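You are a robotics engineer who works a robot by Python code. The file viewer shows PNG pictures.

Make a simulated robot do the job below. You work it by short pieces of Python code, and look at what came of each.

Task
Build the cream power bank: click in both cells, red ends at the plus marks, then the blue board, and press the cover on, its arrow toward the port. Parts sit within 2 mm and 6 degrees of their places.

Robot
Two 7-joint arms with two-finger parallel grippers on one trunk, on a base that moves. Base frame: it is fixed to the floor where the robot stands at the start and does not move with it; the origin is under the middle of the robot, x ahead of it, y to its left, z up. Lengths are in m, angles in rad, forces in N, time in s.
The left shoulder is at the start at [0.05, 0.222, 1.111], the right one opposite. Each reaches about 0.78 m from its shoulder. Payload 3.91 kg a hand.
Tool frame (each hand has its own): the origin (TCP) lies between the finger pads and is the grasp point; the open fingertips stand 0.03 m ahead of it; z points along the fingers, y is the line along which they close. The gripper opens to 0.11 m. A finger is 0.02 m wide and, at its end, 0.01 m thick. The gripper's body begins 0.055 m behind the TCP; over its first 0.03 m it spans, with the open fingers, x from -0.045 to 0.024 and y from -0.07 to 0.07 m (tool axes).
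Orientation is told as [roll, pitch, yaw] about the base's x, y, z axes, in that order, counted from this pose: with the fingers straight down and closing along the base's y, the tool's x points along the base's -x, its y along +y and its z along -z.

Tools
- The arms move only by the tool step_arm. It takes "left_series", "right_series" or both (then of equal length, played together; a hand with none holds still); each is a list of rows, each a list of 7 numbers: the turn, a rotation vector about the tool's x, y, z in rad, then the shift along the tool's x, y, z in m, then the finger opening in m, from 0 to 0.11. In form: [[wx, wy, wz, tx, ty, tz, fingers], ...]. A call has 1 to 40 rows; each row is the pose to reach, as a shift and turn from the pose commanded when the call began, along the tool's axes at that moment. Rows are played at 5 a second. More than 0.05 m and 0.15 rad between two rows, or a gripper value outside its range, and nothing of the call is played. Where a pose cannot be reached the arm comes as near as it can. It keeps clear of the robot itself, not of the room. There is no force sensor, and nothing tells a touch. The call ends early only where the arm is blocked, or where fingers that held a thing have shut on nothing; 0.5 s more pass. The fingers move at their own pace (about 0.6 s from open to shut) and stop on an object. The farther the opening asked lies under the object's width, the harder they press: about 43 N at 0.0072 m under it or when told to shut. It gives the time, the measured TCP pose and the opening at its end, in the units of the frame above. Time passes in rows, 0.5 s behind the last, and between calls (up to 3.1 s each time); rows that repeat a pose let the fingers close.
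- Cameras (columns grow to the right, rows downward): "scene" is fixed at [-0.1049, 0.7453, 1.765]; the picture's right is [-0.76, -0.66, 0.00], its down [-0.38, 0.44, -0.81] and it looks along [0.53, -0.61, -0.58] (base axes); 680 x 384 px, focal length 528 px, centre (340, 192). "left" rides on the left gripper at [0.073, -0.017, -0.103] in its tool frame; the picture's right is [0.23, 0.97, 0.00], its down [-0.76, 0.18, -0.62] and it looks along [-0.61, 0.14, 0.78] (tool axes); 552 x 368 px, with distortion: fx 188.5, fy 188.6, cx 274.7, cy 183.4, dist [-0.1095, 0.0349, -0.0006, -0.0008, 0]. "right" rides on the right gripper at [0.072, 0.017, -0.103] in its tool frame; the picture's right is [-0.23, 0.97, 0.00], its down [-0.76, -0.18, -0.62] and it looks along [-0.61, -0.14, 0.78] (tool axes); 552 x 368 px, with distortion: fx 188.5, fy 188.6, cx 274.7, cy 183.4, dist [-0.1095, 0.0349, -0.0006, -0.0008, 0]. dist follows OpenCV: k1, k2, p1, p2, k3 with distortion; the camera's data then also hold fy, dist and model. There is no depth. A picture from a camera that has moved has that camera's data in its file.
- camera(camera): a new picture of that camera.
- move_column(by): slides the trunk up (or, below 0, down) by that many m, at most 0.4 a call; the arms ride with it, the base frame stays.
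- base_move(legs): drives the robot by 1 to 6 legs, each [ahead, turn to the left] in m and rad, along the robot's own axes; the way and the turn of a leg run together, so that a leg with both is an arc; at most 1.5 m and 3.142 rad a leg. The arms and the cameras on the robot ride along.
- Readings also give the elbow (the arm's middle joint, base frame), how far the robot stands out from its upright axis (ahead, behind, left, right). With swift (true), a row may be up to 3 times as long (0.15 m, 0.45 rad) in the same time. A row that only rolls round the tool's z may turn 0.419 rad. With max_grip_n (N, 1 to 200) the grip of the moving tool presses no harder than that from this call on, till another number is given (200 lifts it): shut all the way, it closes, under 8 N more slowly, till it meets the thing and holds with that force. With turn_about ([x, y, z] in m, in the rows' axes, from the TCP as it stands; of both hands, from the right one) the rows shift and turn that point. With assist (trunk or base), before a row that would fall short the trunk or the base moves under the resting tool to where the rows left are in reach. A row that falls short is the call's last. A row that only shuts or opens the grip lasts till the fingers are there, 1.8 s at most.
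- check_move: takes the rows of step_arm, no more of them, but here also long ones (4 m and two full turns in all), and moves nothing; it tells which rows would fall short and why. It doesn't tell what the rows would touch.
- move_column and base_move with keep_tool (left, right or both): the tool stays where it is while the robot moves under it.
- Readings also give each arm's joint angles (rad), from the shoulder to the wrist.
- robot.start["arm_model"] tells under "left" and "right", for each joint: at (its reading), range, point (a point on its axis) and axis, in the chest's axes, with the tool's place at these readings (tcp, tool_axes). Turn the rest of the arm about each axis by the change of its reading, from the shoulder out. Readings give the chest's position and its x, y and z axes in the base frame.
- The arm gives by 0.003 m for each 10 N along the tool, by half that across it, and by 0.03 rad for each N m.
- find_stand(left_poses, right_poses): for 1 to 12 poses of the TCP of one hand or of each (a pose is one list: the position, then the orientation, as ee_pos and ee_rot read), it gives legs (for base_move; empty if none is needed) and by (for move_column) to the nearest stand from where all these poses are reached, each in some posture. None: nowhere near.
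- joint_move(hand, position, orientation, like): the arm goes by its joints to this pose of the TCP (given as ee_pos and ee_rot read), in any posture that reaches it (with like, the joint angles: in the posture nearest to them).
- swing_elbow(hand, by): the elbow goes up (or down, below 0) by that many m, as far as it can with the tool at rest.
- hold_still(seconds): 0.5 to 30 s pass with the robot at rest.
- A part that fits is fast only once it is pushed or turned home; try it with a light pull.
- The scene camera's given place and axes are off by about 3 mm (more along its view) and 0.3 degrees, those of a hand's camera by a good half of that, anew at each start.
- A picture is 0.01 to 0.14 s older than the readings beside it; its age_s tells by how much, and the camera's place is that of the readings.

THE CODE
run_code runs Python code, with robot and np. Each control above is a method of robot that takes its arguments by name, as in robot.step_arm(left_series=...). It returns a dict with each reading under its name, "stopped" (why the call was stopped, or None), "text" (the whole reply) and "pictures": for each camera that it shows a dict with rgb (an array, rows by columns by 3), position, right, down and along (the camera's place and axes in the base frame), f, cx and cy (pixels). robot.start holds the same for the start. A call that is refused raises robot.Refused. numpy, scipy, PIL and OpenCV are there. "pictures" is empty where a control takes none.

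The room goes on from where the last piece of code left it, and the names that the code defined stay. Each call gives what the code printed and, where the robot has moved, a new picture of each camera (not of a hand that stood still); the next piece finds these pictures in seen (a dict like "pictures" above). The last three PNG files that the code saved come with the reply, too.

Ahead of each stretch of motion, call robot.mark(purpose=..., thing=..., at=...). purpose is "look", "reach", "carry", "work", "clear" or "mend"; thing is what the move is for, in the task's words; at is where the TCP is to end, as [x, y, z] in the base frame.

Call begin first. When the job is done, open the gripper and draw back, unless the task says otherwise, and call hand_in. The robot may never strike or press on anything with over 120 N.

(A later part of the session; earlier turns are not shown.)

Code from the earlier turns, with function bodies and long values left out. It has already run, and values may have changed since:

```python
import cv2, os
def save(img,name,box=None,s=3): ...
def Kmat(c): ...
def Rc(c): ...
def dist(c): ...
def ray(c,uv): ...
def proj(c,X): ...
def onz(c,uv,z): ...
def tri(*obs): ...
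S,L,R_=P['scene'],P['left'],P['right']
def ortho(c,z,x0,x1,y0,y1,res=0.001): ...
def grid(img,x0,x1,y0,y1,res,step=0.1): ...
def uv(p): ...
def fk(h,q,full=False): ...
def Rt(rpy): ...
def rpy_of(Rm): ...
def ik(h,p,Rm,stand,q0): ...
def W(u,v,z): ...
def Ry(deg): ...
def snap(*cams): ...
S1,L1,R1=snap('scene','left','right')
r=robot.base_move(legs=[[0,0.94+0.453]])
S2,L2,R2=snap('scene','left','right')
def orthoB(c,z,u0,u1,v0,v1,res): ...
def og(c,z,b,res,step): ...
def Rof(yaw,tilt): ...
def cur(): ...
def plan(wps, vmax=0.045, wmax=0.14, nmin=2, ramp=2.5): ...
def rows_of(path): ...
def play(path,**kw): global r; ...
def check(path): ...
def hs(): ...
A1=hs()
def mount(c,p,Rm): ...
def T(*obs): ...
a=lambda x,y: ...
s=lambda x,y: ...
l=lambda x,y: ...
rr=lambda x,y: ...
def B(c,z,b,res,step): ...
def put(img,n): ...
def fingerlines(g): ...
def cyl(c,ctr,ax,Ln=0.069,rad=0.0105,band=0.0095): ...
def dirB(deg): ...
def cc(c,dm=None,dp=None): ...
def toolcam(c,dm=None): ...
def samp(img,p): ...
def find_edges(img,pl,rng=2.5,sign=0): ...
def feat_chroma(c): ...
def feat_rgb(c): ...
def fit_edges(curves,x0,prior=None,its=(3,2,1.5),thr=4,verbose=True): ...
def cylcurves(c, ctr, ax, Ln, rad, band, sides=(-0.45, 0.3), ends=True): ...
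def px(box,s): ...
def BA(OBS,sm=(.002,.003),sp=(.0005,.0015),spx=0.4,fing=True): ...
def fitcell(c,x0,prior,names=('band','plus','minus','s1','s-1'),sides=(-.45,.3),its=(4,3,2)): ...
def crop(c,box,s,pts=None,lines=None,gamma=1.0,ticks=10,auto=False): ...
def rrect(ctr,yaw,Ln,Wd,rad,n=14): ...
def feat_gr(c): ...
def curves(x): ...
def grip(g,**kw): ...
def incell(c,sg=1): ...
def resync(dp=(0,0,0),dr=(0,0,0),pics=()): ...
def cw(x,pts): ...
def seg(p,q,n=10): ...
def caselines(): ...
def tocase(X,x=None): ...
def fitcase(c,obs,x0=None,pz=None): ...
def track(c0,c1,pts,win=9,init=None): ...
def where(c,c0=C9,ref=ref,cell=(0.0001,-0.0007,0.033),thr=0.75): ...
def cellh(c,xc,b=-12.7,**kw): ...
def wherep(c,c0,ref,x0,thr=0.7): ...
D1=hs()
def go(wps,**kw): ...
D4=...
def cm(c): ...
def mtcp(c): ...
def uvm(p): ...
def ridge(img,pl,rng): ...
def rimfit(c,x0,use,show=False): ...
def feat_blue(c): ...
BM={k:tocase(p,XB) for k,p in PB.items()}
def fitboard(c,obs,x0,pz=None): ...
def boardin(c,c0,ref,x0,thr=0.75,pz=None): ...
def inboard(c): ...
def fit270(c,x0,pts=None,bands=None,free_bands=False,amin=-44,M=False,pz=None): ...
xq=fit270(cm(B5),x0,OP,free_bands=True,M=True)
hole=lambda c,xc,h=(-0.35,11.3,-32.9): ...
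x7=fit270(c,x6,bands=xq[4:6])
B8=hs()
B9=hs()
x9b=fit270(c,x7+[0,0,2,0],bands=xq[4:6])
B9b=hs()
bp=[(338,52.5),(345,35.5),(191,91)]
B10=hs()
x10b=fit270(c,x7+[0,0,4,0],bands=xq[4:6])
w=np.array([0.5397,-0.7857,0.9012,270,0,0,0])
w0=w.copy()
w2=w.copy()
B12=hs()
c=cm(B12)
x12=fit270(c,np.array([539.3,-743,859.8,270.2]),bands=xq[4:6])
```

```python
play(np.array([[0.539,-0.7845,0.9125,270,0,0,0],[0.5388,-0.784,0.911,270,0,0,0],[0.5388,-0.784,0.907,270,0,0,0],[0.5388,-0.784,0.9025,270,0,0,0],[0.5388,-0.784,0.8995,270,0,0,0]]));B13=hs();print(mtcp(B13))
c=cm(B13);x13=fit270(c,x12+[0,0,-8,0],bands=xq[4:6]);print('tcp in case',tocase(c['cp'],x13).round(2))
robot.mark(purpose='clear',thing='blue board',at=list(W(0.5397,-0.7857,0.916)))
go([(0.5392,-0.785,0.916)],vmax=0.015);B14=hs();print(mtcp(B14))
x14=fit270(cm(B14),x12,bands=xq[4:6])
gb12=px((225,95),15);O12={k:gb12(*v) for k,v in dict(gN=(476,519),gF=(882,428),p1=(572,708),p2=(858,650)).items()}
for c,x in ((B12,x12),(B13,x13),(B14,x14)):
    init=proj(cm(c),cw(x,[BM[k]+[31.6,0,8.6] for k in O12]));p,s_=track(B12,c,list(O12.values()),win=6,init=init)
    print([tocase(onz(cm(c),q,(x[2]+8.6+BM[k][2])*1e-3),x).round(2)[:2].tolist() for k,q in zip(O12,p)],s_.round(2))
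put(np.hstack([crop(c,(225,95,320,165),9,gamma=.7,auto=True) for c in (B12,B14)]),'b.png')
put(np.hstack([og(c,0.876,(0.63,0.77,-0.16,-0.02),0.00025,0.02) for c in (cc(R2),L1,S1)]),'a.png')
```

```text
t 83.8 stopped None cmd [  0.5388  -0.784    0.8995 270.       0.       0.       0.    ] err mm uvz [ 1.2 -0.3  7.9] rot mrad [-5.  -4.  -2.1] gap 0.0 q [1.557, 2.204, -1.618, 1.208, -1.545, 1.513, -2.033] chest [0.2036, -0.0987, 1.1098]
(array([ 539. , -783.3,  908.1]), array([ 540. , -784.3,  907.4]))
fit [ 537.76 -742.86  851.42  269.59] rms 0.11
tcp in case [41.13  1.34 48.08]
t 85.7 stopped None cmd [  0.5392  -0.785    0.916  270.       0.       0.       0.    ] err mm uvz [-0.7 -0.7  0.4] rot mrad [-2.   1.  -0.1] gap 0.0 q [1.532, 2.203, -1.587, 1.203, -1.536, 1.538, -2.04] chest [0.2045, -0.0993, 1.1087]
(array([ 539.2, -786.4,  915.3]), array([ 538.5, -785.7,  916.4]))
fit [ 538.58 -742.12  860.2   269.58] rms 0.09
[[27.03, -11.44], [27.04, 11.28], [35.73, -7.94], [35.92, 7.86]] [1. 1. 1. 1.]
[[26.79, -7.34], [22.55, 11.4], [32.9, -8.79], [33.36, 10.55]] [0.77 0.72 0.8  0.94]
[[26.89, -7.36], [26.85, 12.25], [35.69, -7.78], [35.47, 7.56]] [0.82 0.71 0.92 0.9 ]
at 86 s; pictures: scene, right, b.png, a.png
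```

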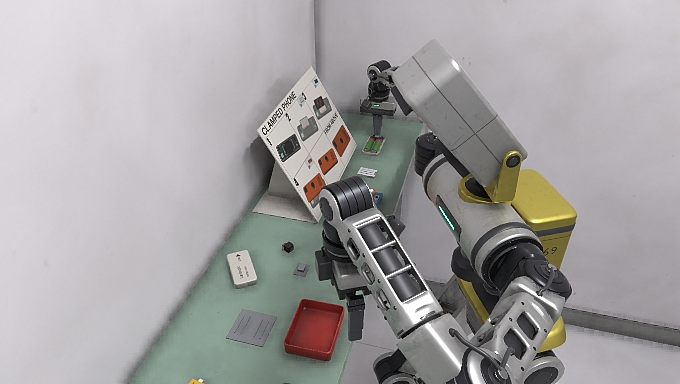

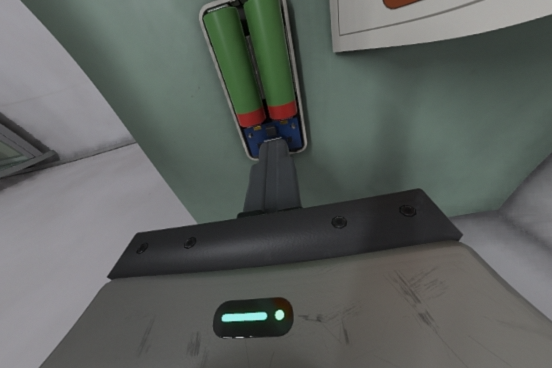

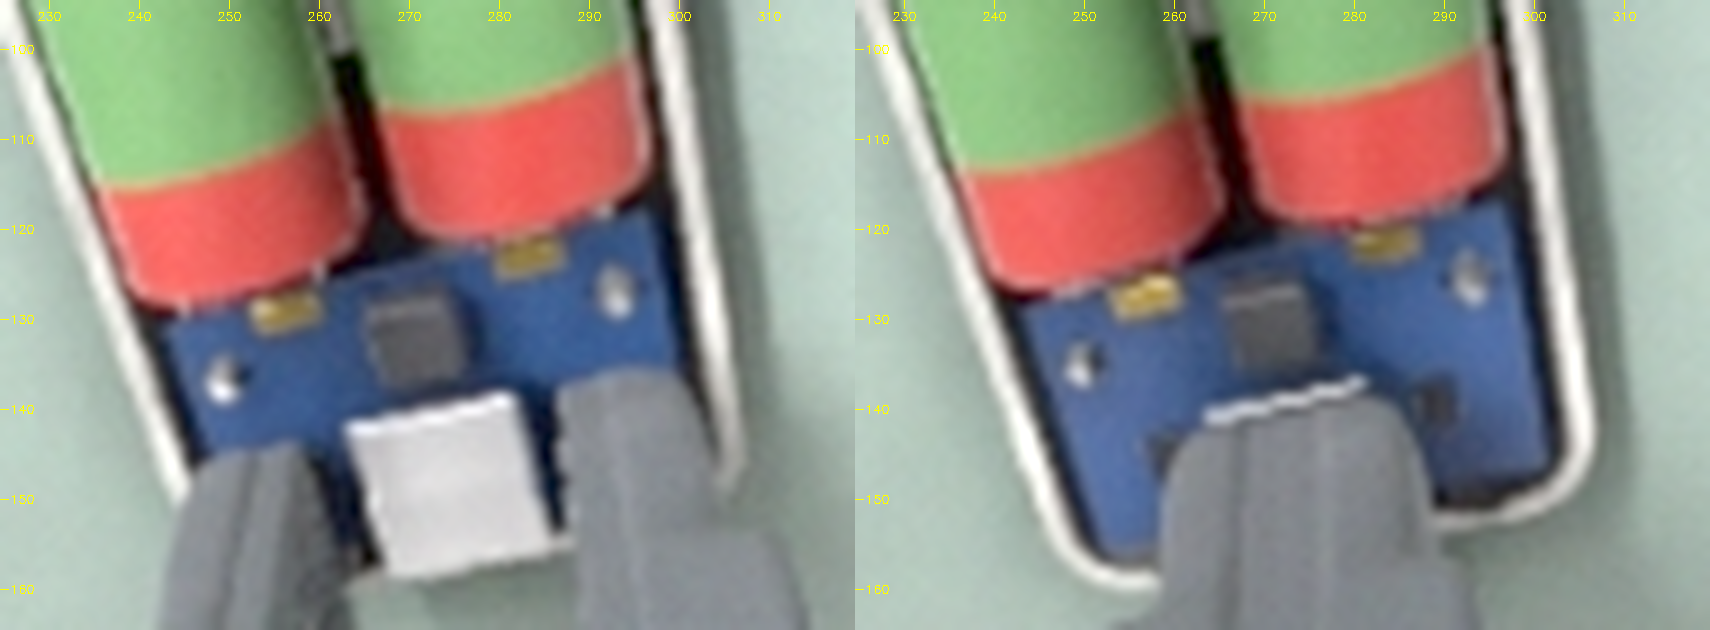

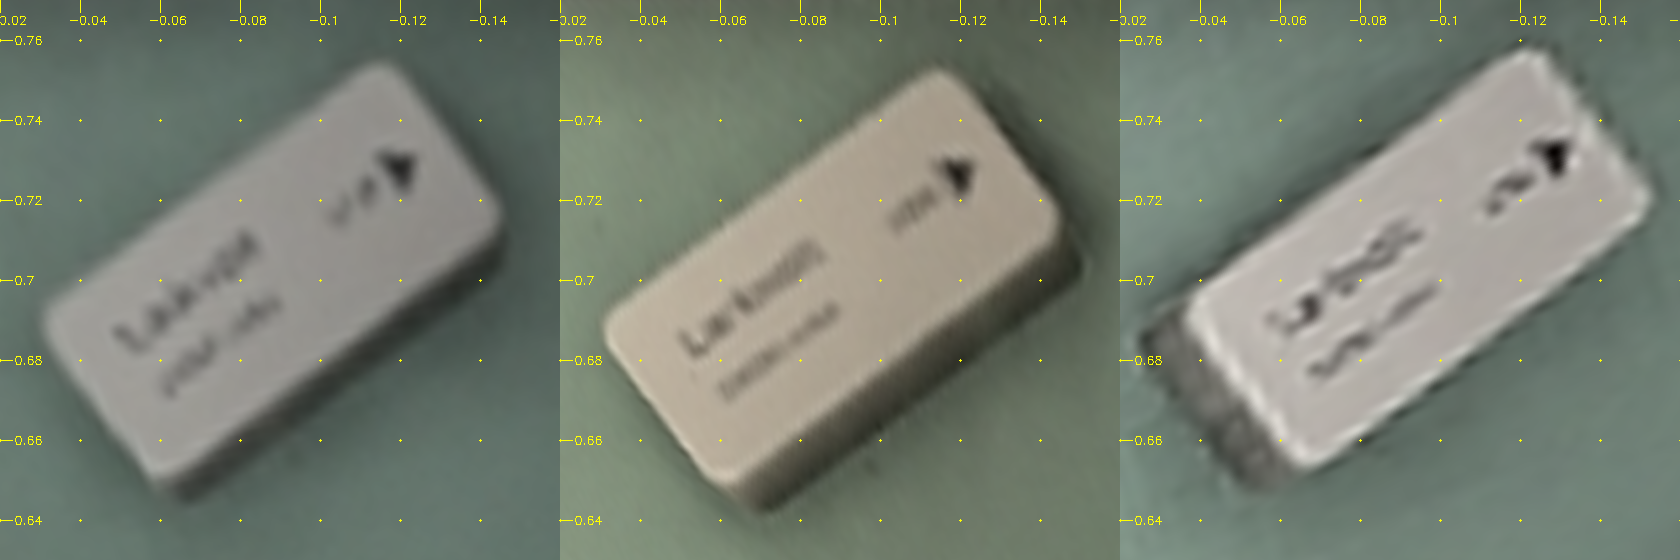

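```python
ims=[og(c,0.858,(0.72,0.84,-0.35,0.25),0.0005,0.02) for c in (cc(A1),cc(R2),L1,cc(D4))]
ims+=[og(c,0.0,(0.70,0.90,-0.7,-0.1),0.0005,0.02) for c in (R_,)]
put(np.vstack(ims),'a.png')
tc=toolcam(B14)
box=lambda x0,x1,y,z:[[x0,-y,z],[x1,-y,z],[x1,y,z],[x0,y,z],[x0,-y,z]]
for p in ((108,277),(463,238),(128,240),(421,189)):
    d=ray(tc,p);print((tc['position']+d*(0.024-tc['position'][0])/d[0]).round(3))
Sx=snap('scene')
put(np.hstack([crop(S,(420,55,500,195),7,lines=[proj(S,R_['cp']+np.array(box(-.045,.024,.07,z))@R_['cR'].T) for z in(-.055,-.085)]),crop(S1,(300,30,390,170),7,lines=[proj(S,np.array([0.6088,-0.0989,1.1322])+np.array(box(-.045,.024,.07,z))@Rt([0,0,-.449]).T) for z in(-.055,-.085)])]),'b.png')
```

```text
[ 0.024 -0.053 -0.077]
[ 0.024  0.054 -0.078]
[ 0.024 -0.056 -0.062]
[ 0.024  0.054 -0.059]
at 86 s; pictures: a.png, b.png
```

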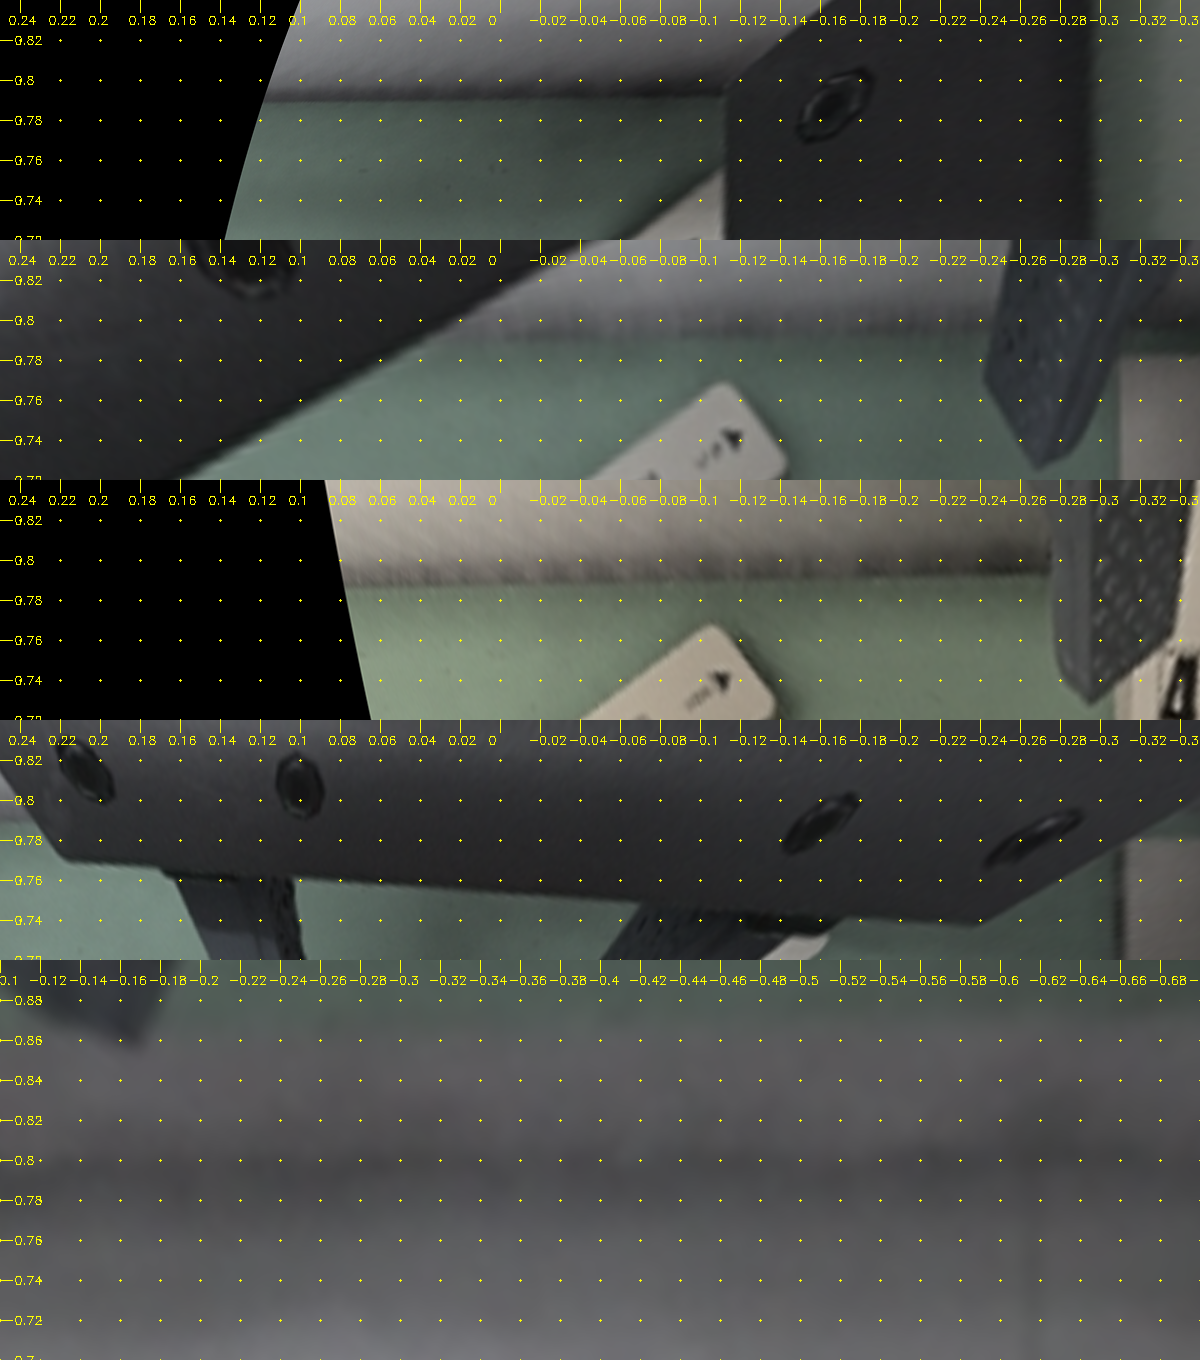

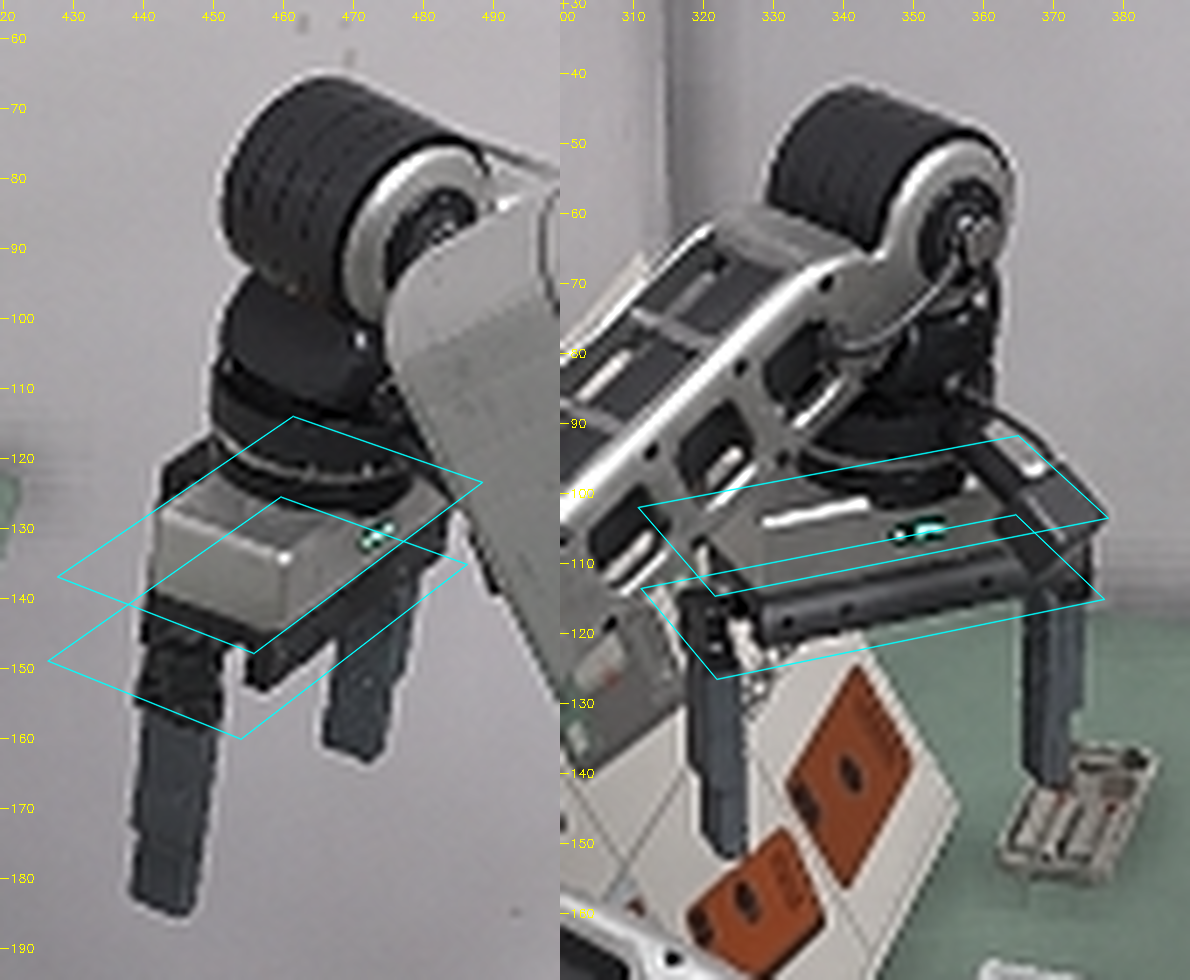

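```python
CASE=x14.copy()
robot.mark(purpose='reach',thing='cover',at=list(W(0.702,-0.088,0.897)))
go([(0.5392,-0.775,0.94,270,0.02),(0.54,-0.62,0.972,277,0.07),(0.555,-0.36,0.977,290,0.07),(0.63,-0.17,0.958,301,0.07),(0.702,-0.088,0.925,306.2,0.07)]);V1=hs();print(mtcp(V1),r['right_elbow'])
put(crop(V1,(200,45,350,205),8,gamma=.8),'a.png')
put(np.hstack([og(c,0.8755,(0.63,0.77,-0.16,-0.02),0.0002,0.02) for c in (cc(R2),cm(V1))]),'b.png')
```

```text
t 90.1 stopped None cmd [  0.702  -0.088   0.925 306.2     0.07    0.      0.   ] err mm uvz [-1.4 -0.6  0.1] rot mrad [4.  3.  2.1] gap 0.0692 q [1.442, 0.651, -1.351, 1.41, -1.693, 1.689, -0.934] chest [0.2049, -0.0983, 1.1117]
(array([701. , -88. , 926.2]), array([700.6, -88.6, 925.1])) [0.6943, -0.0824, 1.0787]
at 90 s; pictures: scene, right, a.png, b.png
```

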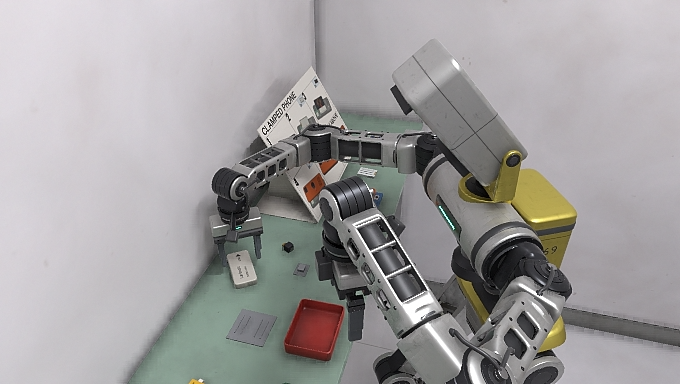

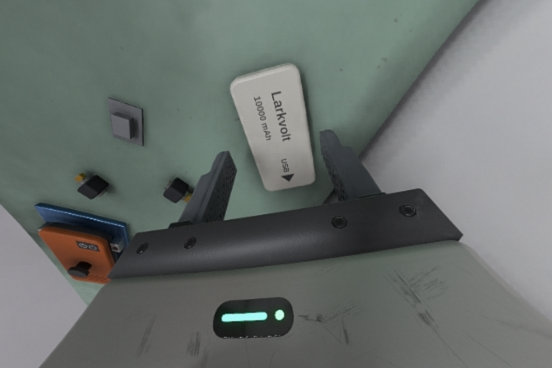

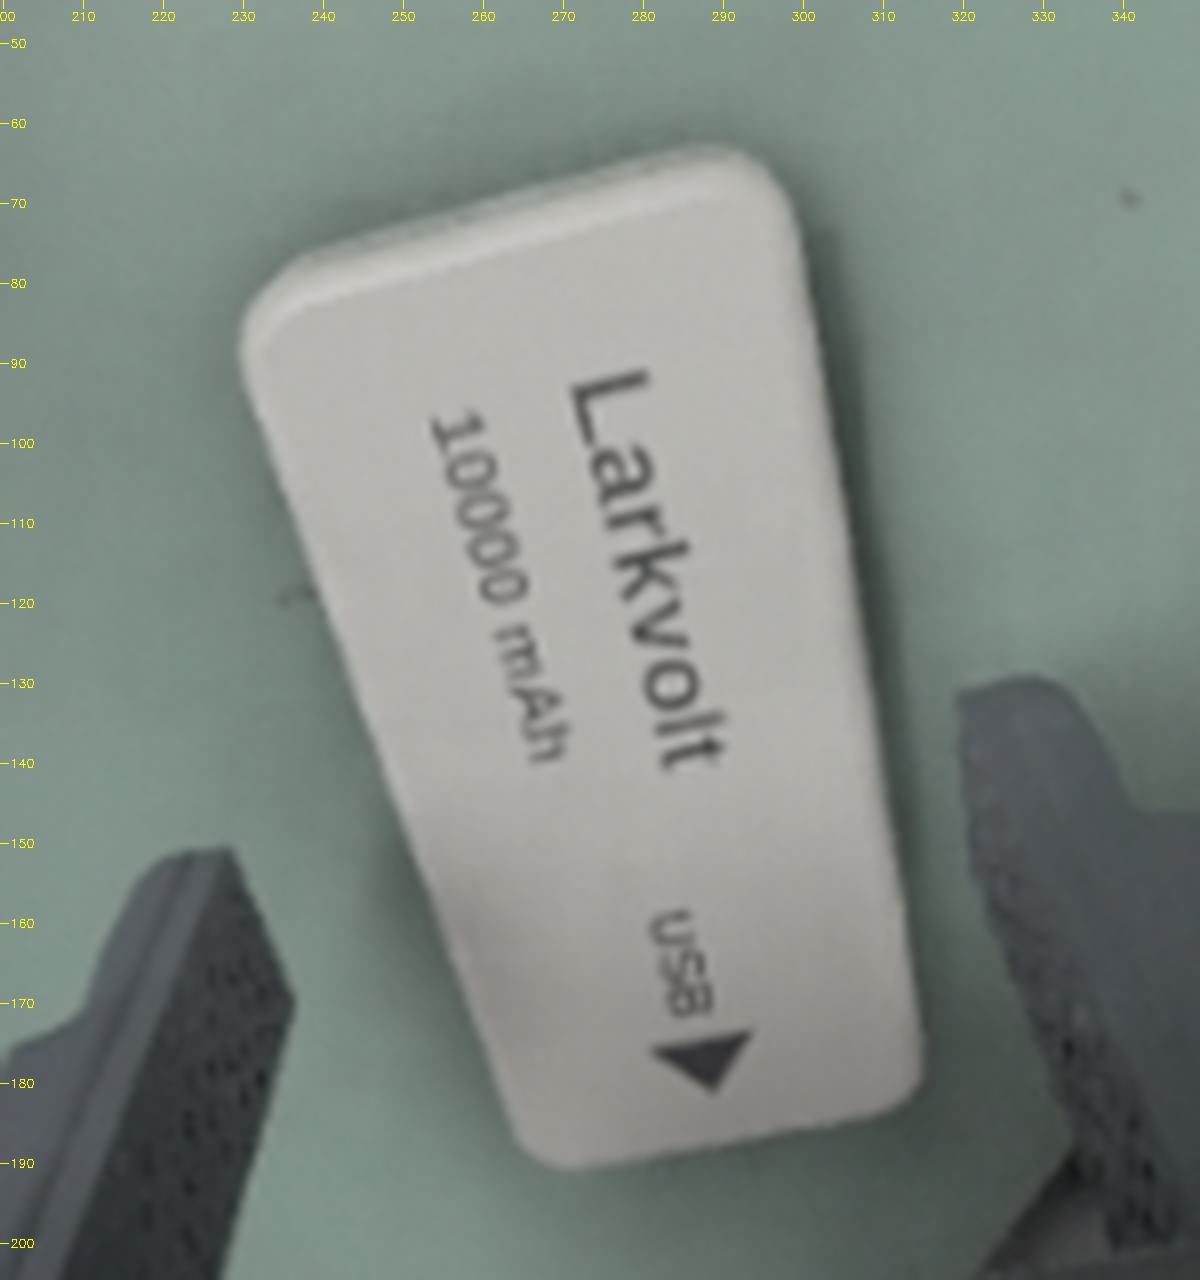

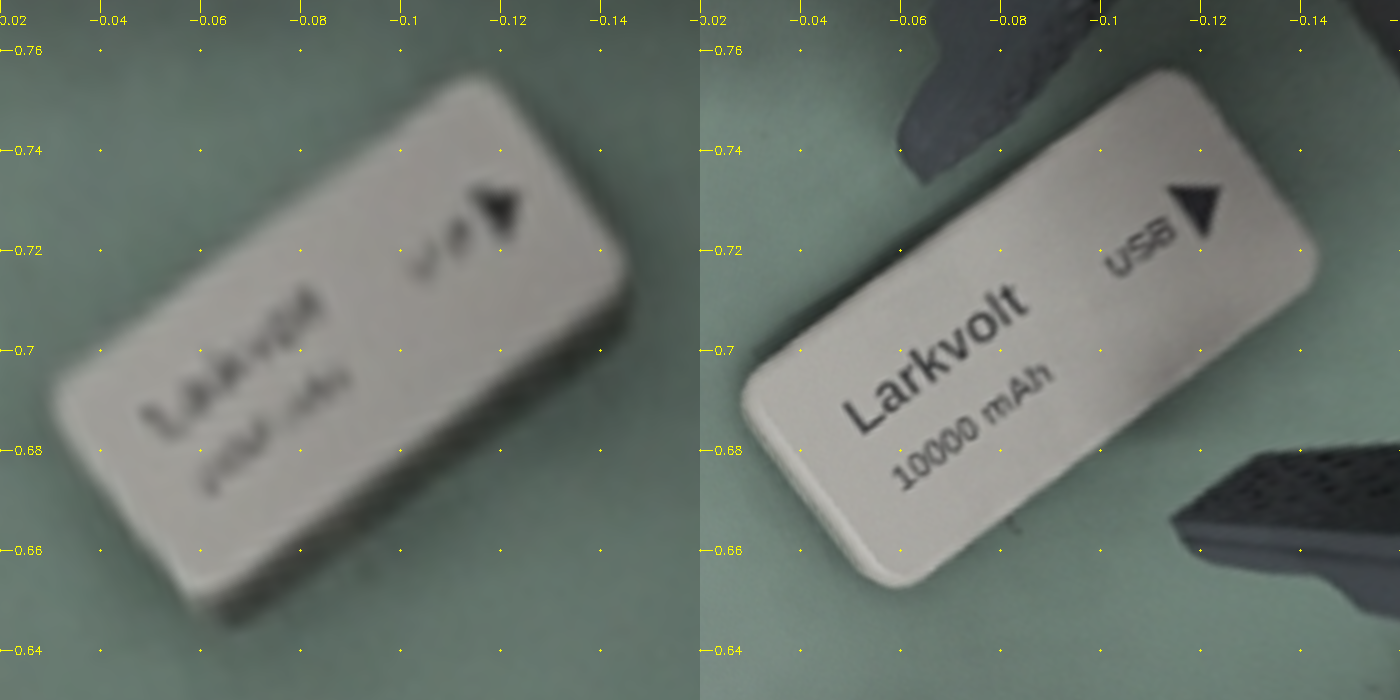

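```python
def covercurves(c,x,Ln,Wd,H,rr=2.5,amax=46,skip=None):
    cam=tocase(c['position'],x);out={}
    for k,sg in (('F',1),('N',-1)):
        ax=np.array([sg*(Wd/2-rr),H-rr]);d=ax-cam[1:];d/=np.linalg.norm(d);n=np.array([-d[1],d[0]]);n*=np.sign(n[0])*sg;p=ax+rr*n
        out[k]=seg([-46,*p],[amax,*p],24)
    ax=np.array([Ln/2-rr,H-rr]);d=ax-cam[[0,2]];d/=np.linalg.norm(d);n=np.array([-d[1],d[0]]);n*=np.sign(n[0]);p=ax+rr*n
    out['P']=seg([p[0],-18,p[1]],[p[0],18,p[1]],16);out['M']=seg([-Ln/2,-18,0],[-Ln/2,18,0],16)
    return {k:proj(c,cw(x,v)) for k,v in out.items()}
FV=feat_gr(V1);c=cm(V1)
for H in (16,17.5,19):
    x,sd,E=fit_edges(lambda x:[(FV,v) for v in covercurves(c,x,x[4],x[5],H).values()],[704,-86,857.5,306.2,113.6,54.6],prior=lambda x:np.array([(x[2]-857.5)/.01]));print(H,x.round(2),sd.round(2))
print(T((cm(V1),(272.7,92.5)),(cc(A1),(358.7,179))))
put(crop(A1,(335,150,400,205),16),'a.png')
put(np.hstack([crop(D1,(130,165,200,235),10,gamma=.7),crop(L1,(400,50,485,135),8,gamma=.7)[:700] if False else cv2.resize(crop(L1,(400,50,485,135),8,gamma=.7),(700,700))]),'b.png')
```

```text
rms 0.12
16 [704.96 -87.7  857.5  307.06 113.91  54.93] [0.16 0.18 0.01 0.27 0.41 0.27]
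rms 0.13
17.5 [704.7  -87.12 857.5  307.06 112.66  54.41] [0.16 0.18 0.01 0.27 0.41 0.27]
rms 0.12
19 [704.45 -86.55 857.5  307.02 111.41  53.86] [0.16 0.18 0.01 0.26 0.4  0.27]
(array([ 0.6834, -0.052 ,  0.8765]), [array([-1.1,  0. ]), array([ 0.5, -0.3])])
at 90 s; pictures: a.png, b.png
```

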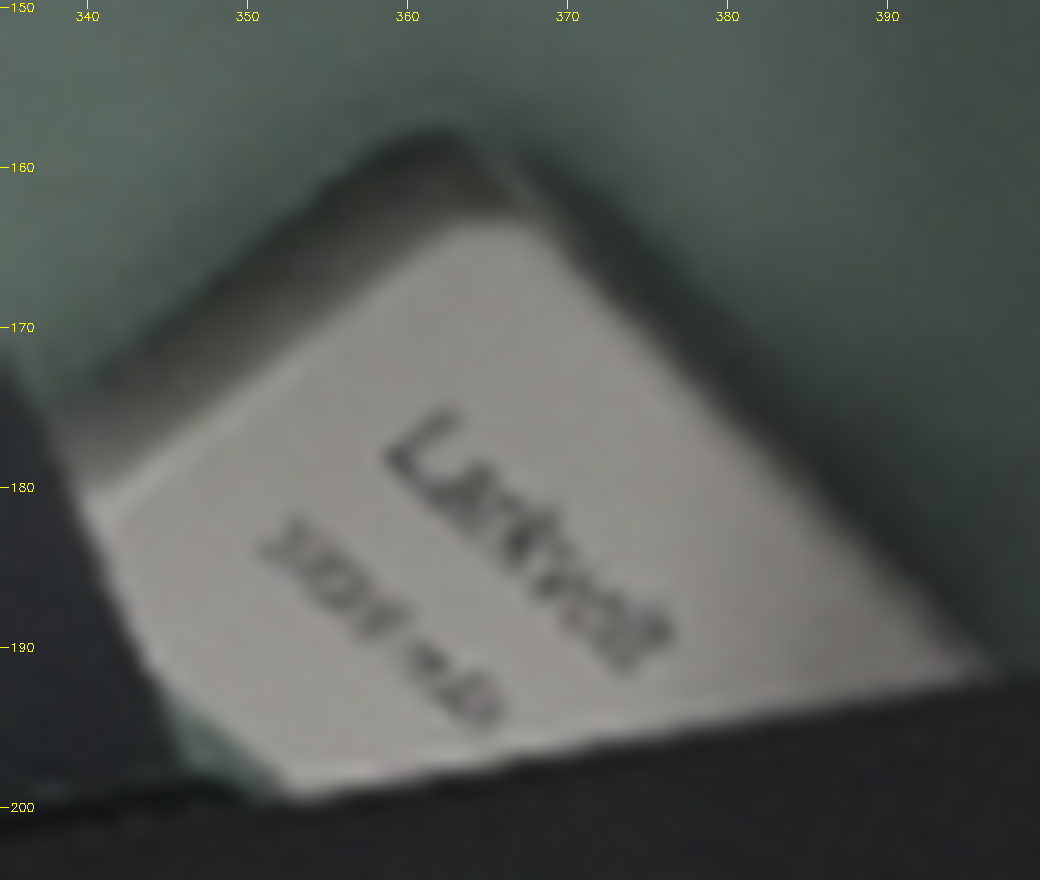

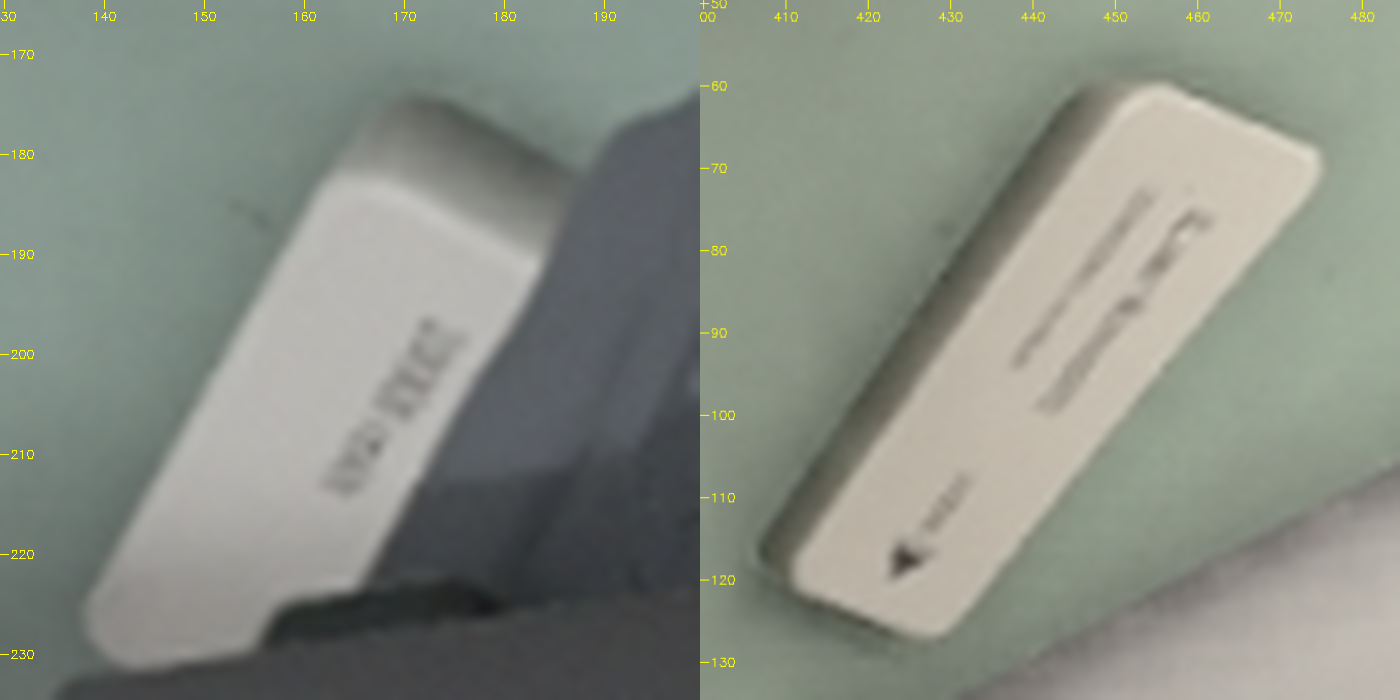

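```python
go([(0.7050,-0.0874,0.91,306.9,0.069),(0.7050,-0.0874,0.8958,306.9,0.066)],vmax=0.015);V2=hs();print(mtcp(V2))
def incover(c,x0=(-0.3,0,-38.3,270),H=16.5,show=None):
    d=dict(c);d['cp']=np.zeros(3);d['cR']=Ry(270);d=cc(d);F=feat_gr(c)
    def cu(x):
        k=covercurves(d,x,113.5,54.75,H,amax=-16);return [(F,k[n]) for n in 'FNM']
    x,sd,E=fit_edges(cu,x0);print('cover in hand',x.round(2),sd.round(2));return x,d
xv,d=incover(V2)
put(crop(V2,(195,55,355,220),7,gamma=.8,lines=list(covercurves(d,xv,113.5,54.75,16.5).values())),'a.png')
```

```text
t 91.4 stopped None cmd [  0.705   -0.0874   0.8958 306.9      0.066    0.       0.    ] err mm uvz [ 0.7 -0.7  2.1] rot mrad [ 3.   1.  -1.1] gap 0.0662 q [1.395, 0.648, -1.37, 1.393, -1.724, 1.634, -0.956] chest [0.205, -0.0983, 1.1117]
(array([704.4, -88.5, 897.3]), array([705.7, -88.1, 897.9]))
rms 0.1
cover in hand [ -0.13   0.42 -38.23 270.06] [0.31 0.16 0.48 0.51]
at 91 s; pictures: scene, right, a.png
```

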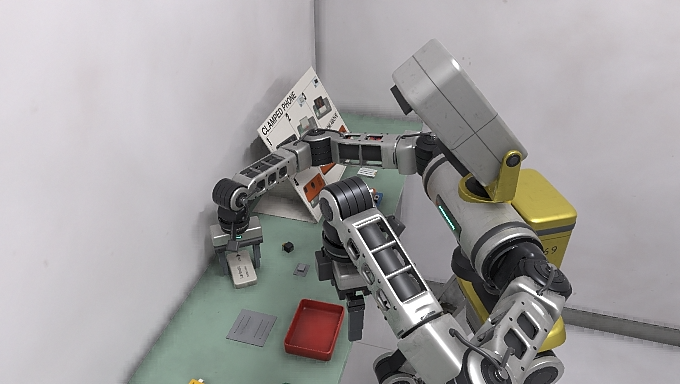

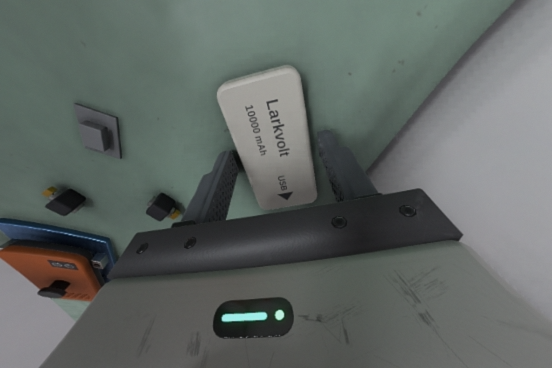

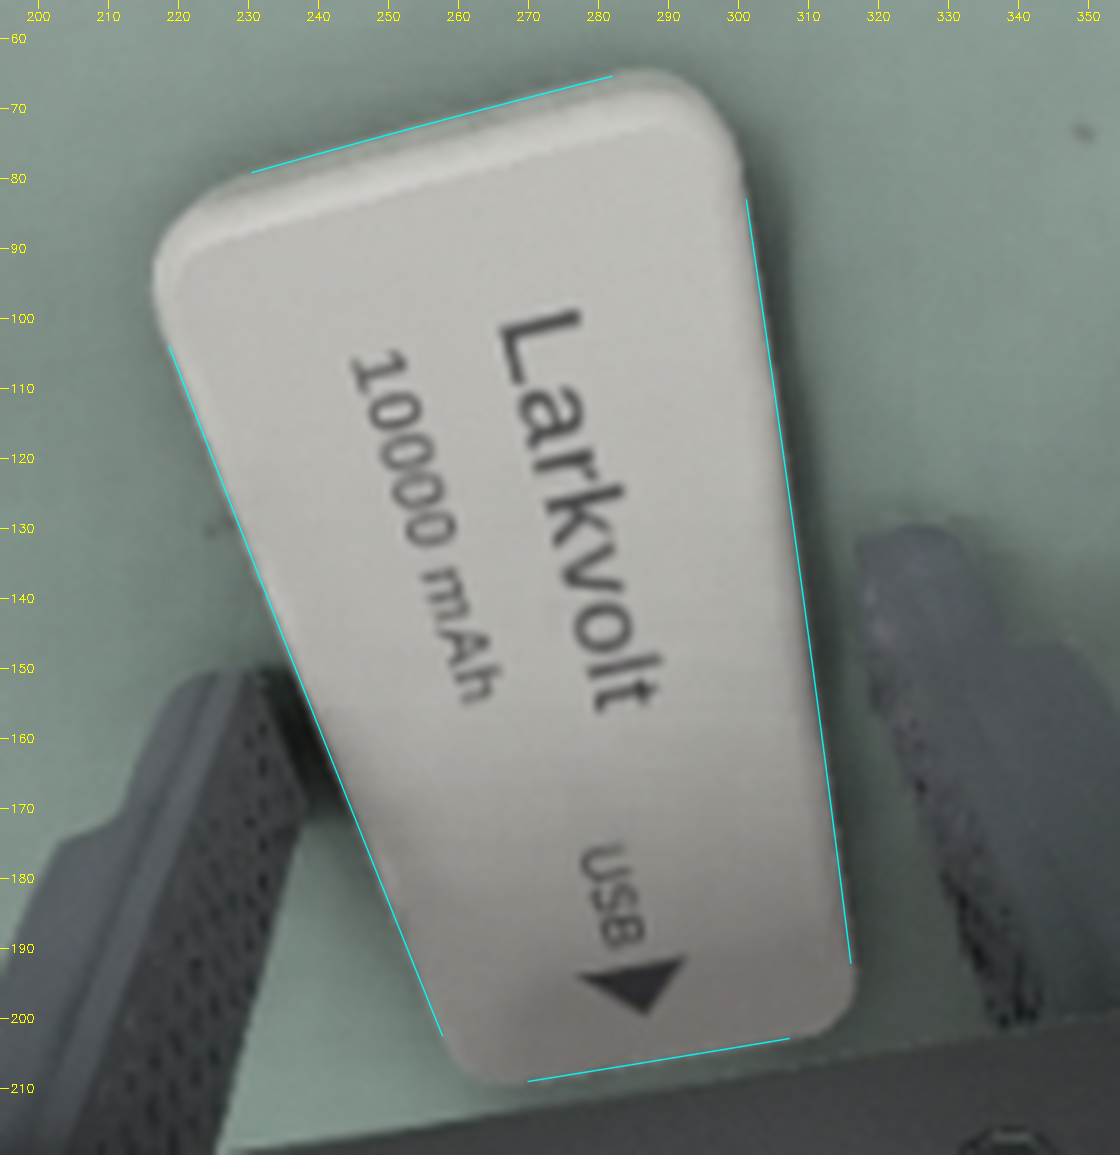

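```python
grip(0.0,max_grip_n=35);V3=hs();xv,_=incover(V3)
if 0.05<r['right_finger_gap']<0.057:
    robot.mark(purpose='carry',thing='cover',at=list(W(0.539,-0.7425,0.907)))
    go([(0.705,-0.0874,0.91),(0.685,-0.105,0.94,304.5)]);V4=hs();xv,_=incover(V4)
    put(np.hstack([crop(c,(205,55,335,220),6,gamma=.8) for c in (V3,V4)]),'a.png')
```

```text
t 92.2 stopped None cmd [  0.705   -0.0874   0.8958 306.9      0.       0.       0.    ] err mm uvz [ 0.7 -0.7  2. ] rot mrad [ 3.   1.  -1.1] gap 0.0526 q [1.395, 0.648, -1.37, 1.393, -1.724, 1.634, -0.956] chest [0.2049, -0.0983, 1.1117]
rms 0.11
cover in hand [ -0.31   0.5  -37.78 270.01] [0.3  0.16 0.48 0.51]
t 93.4 stopped None cmd [  0.685  -0.105   0.94  304.5     0.      0.      0.   ] err mm uvz [ 1.  -1.   1.5] rot mrad [ 3.6  3.7 -0.2] gap 0.0526 q [1.452, 0.723, -1.328, 1.532, -1.662, 1.728, -0.852] chest [0.205, -0.0983, 1.1117]
rms 0.11
cover in hand [ -0.28   0.55 -37.92 270.1 ] [0.3  0.16 0.48 0.51]
at 93 s; pictures: scene, right, a.png
```

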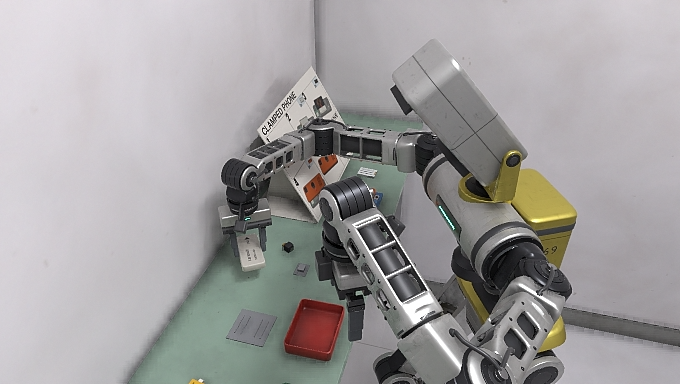

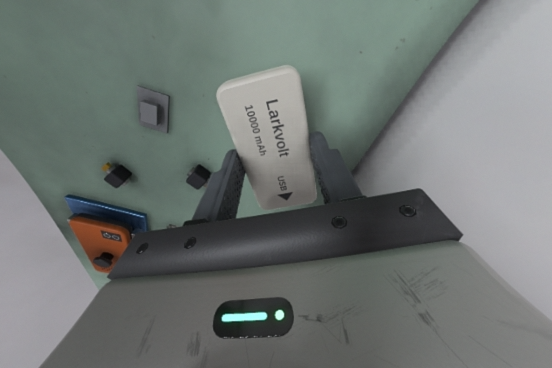

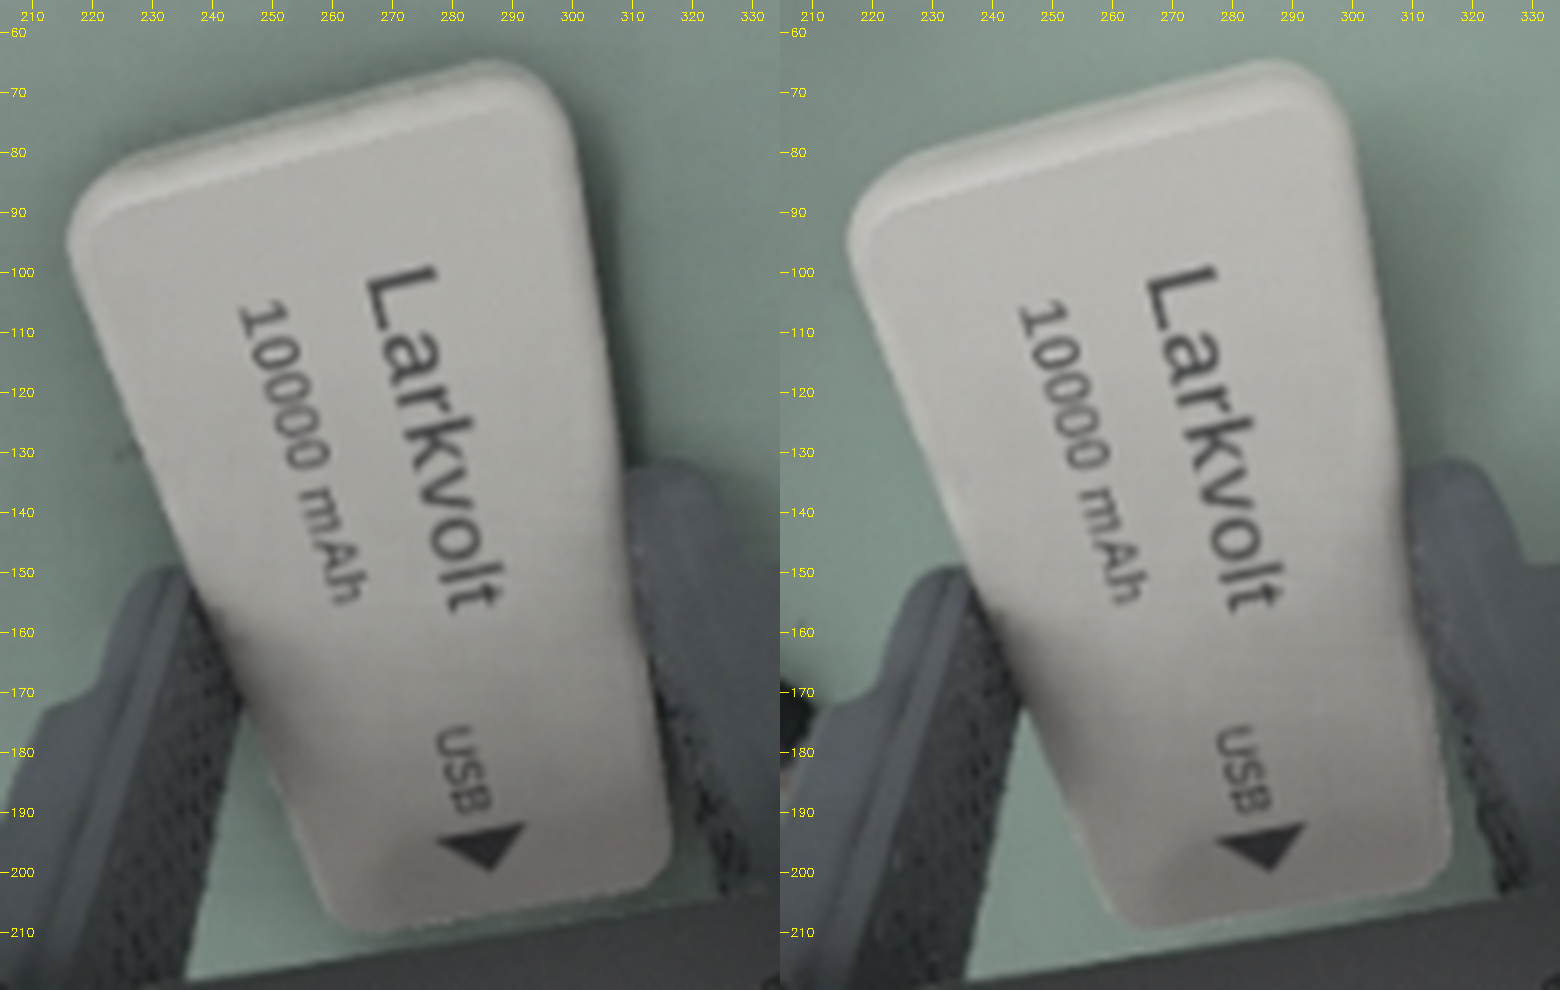

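```python
go([(0.605,-0.16,0.968,297),(0.548,-0.27,0.98,287),(0.533,-0.5,0.98,276),(0.512,-0.68,0.955,270.6),(0.498,-0.7428,0.935,269.7)]);V5=hs();print(mtcp(V5));xv,_=incover(V5)
put(crop(V5,(215,35,375,205),7,gamma=.8,auto=True,lines=[proj(cm(V5),cw(CASE,l_)) for l_ in caselines()[-4:]]),'a.png')
```

```text
t 97.6 stopped None cmd [  0.498   -0.7428   0.935  269.7      0.       0.       0.    ] err mm uvz [ 1.9 -2.5  0. ] rot mrad [1.  6.  4.2] gap 0.0526 q [1.553, 2.396, -1.525, 1.527, -1.56, 1.611, -1.906] chest [0.205, -0.0984, 1.1114]
(array([ 498.3, -743.7,  935.3]), array([ 499.9, -745.3,  935. ]))
rms 0.1
cover in hand [ -0.25   0.63 -37.54 270.05] [0.31 0.17 0.47 0.53]
at 98 s; pictures: scene, right, a.png
```

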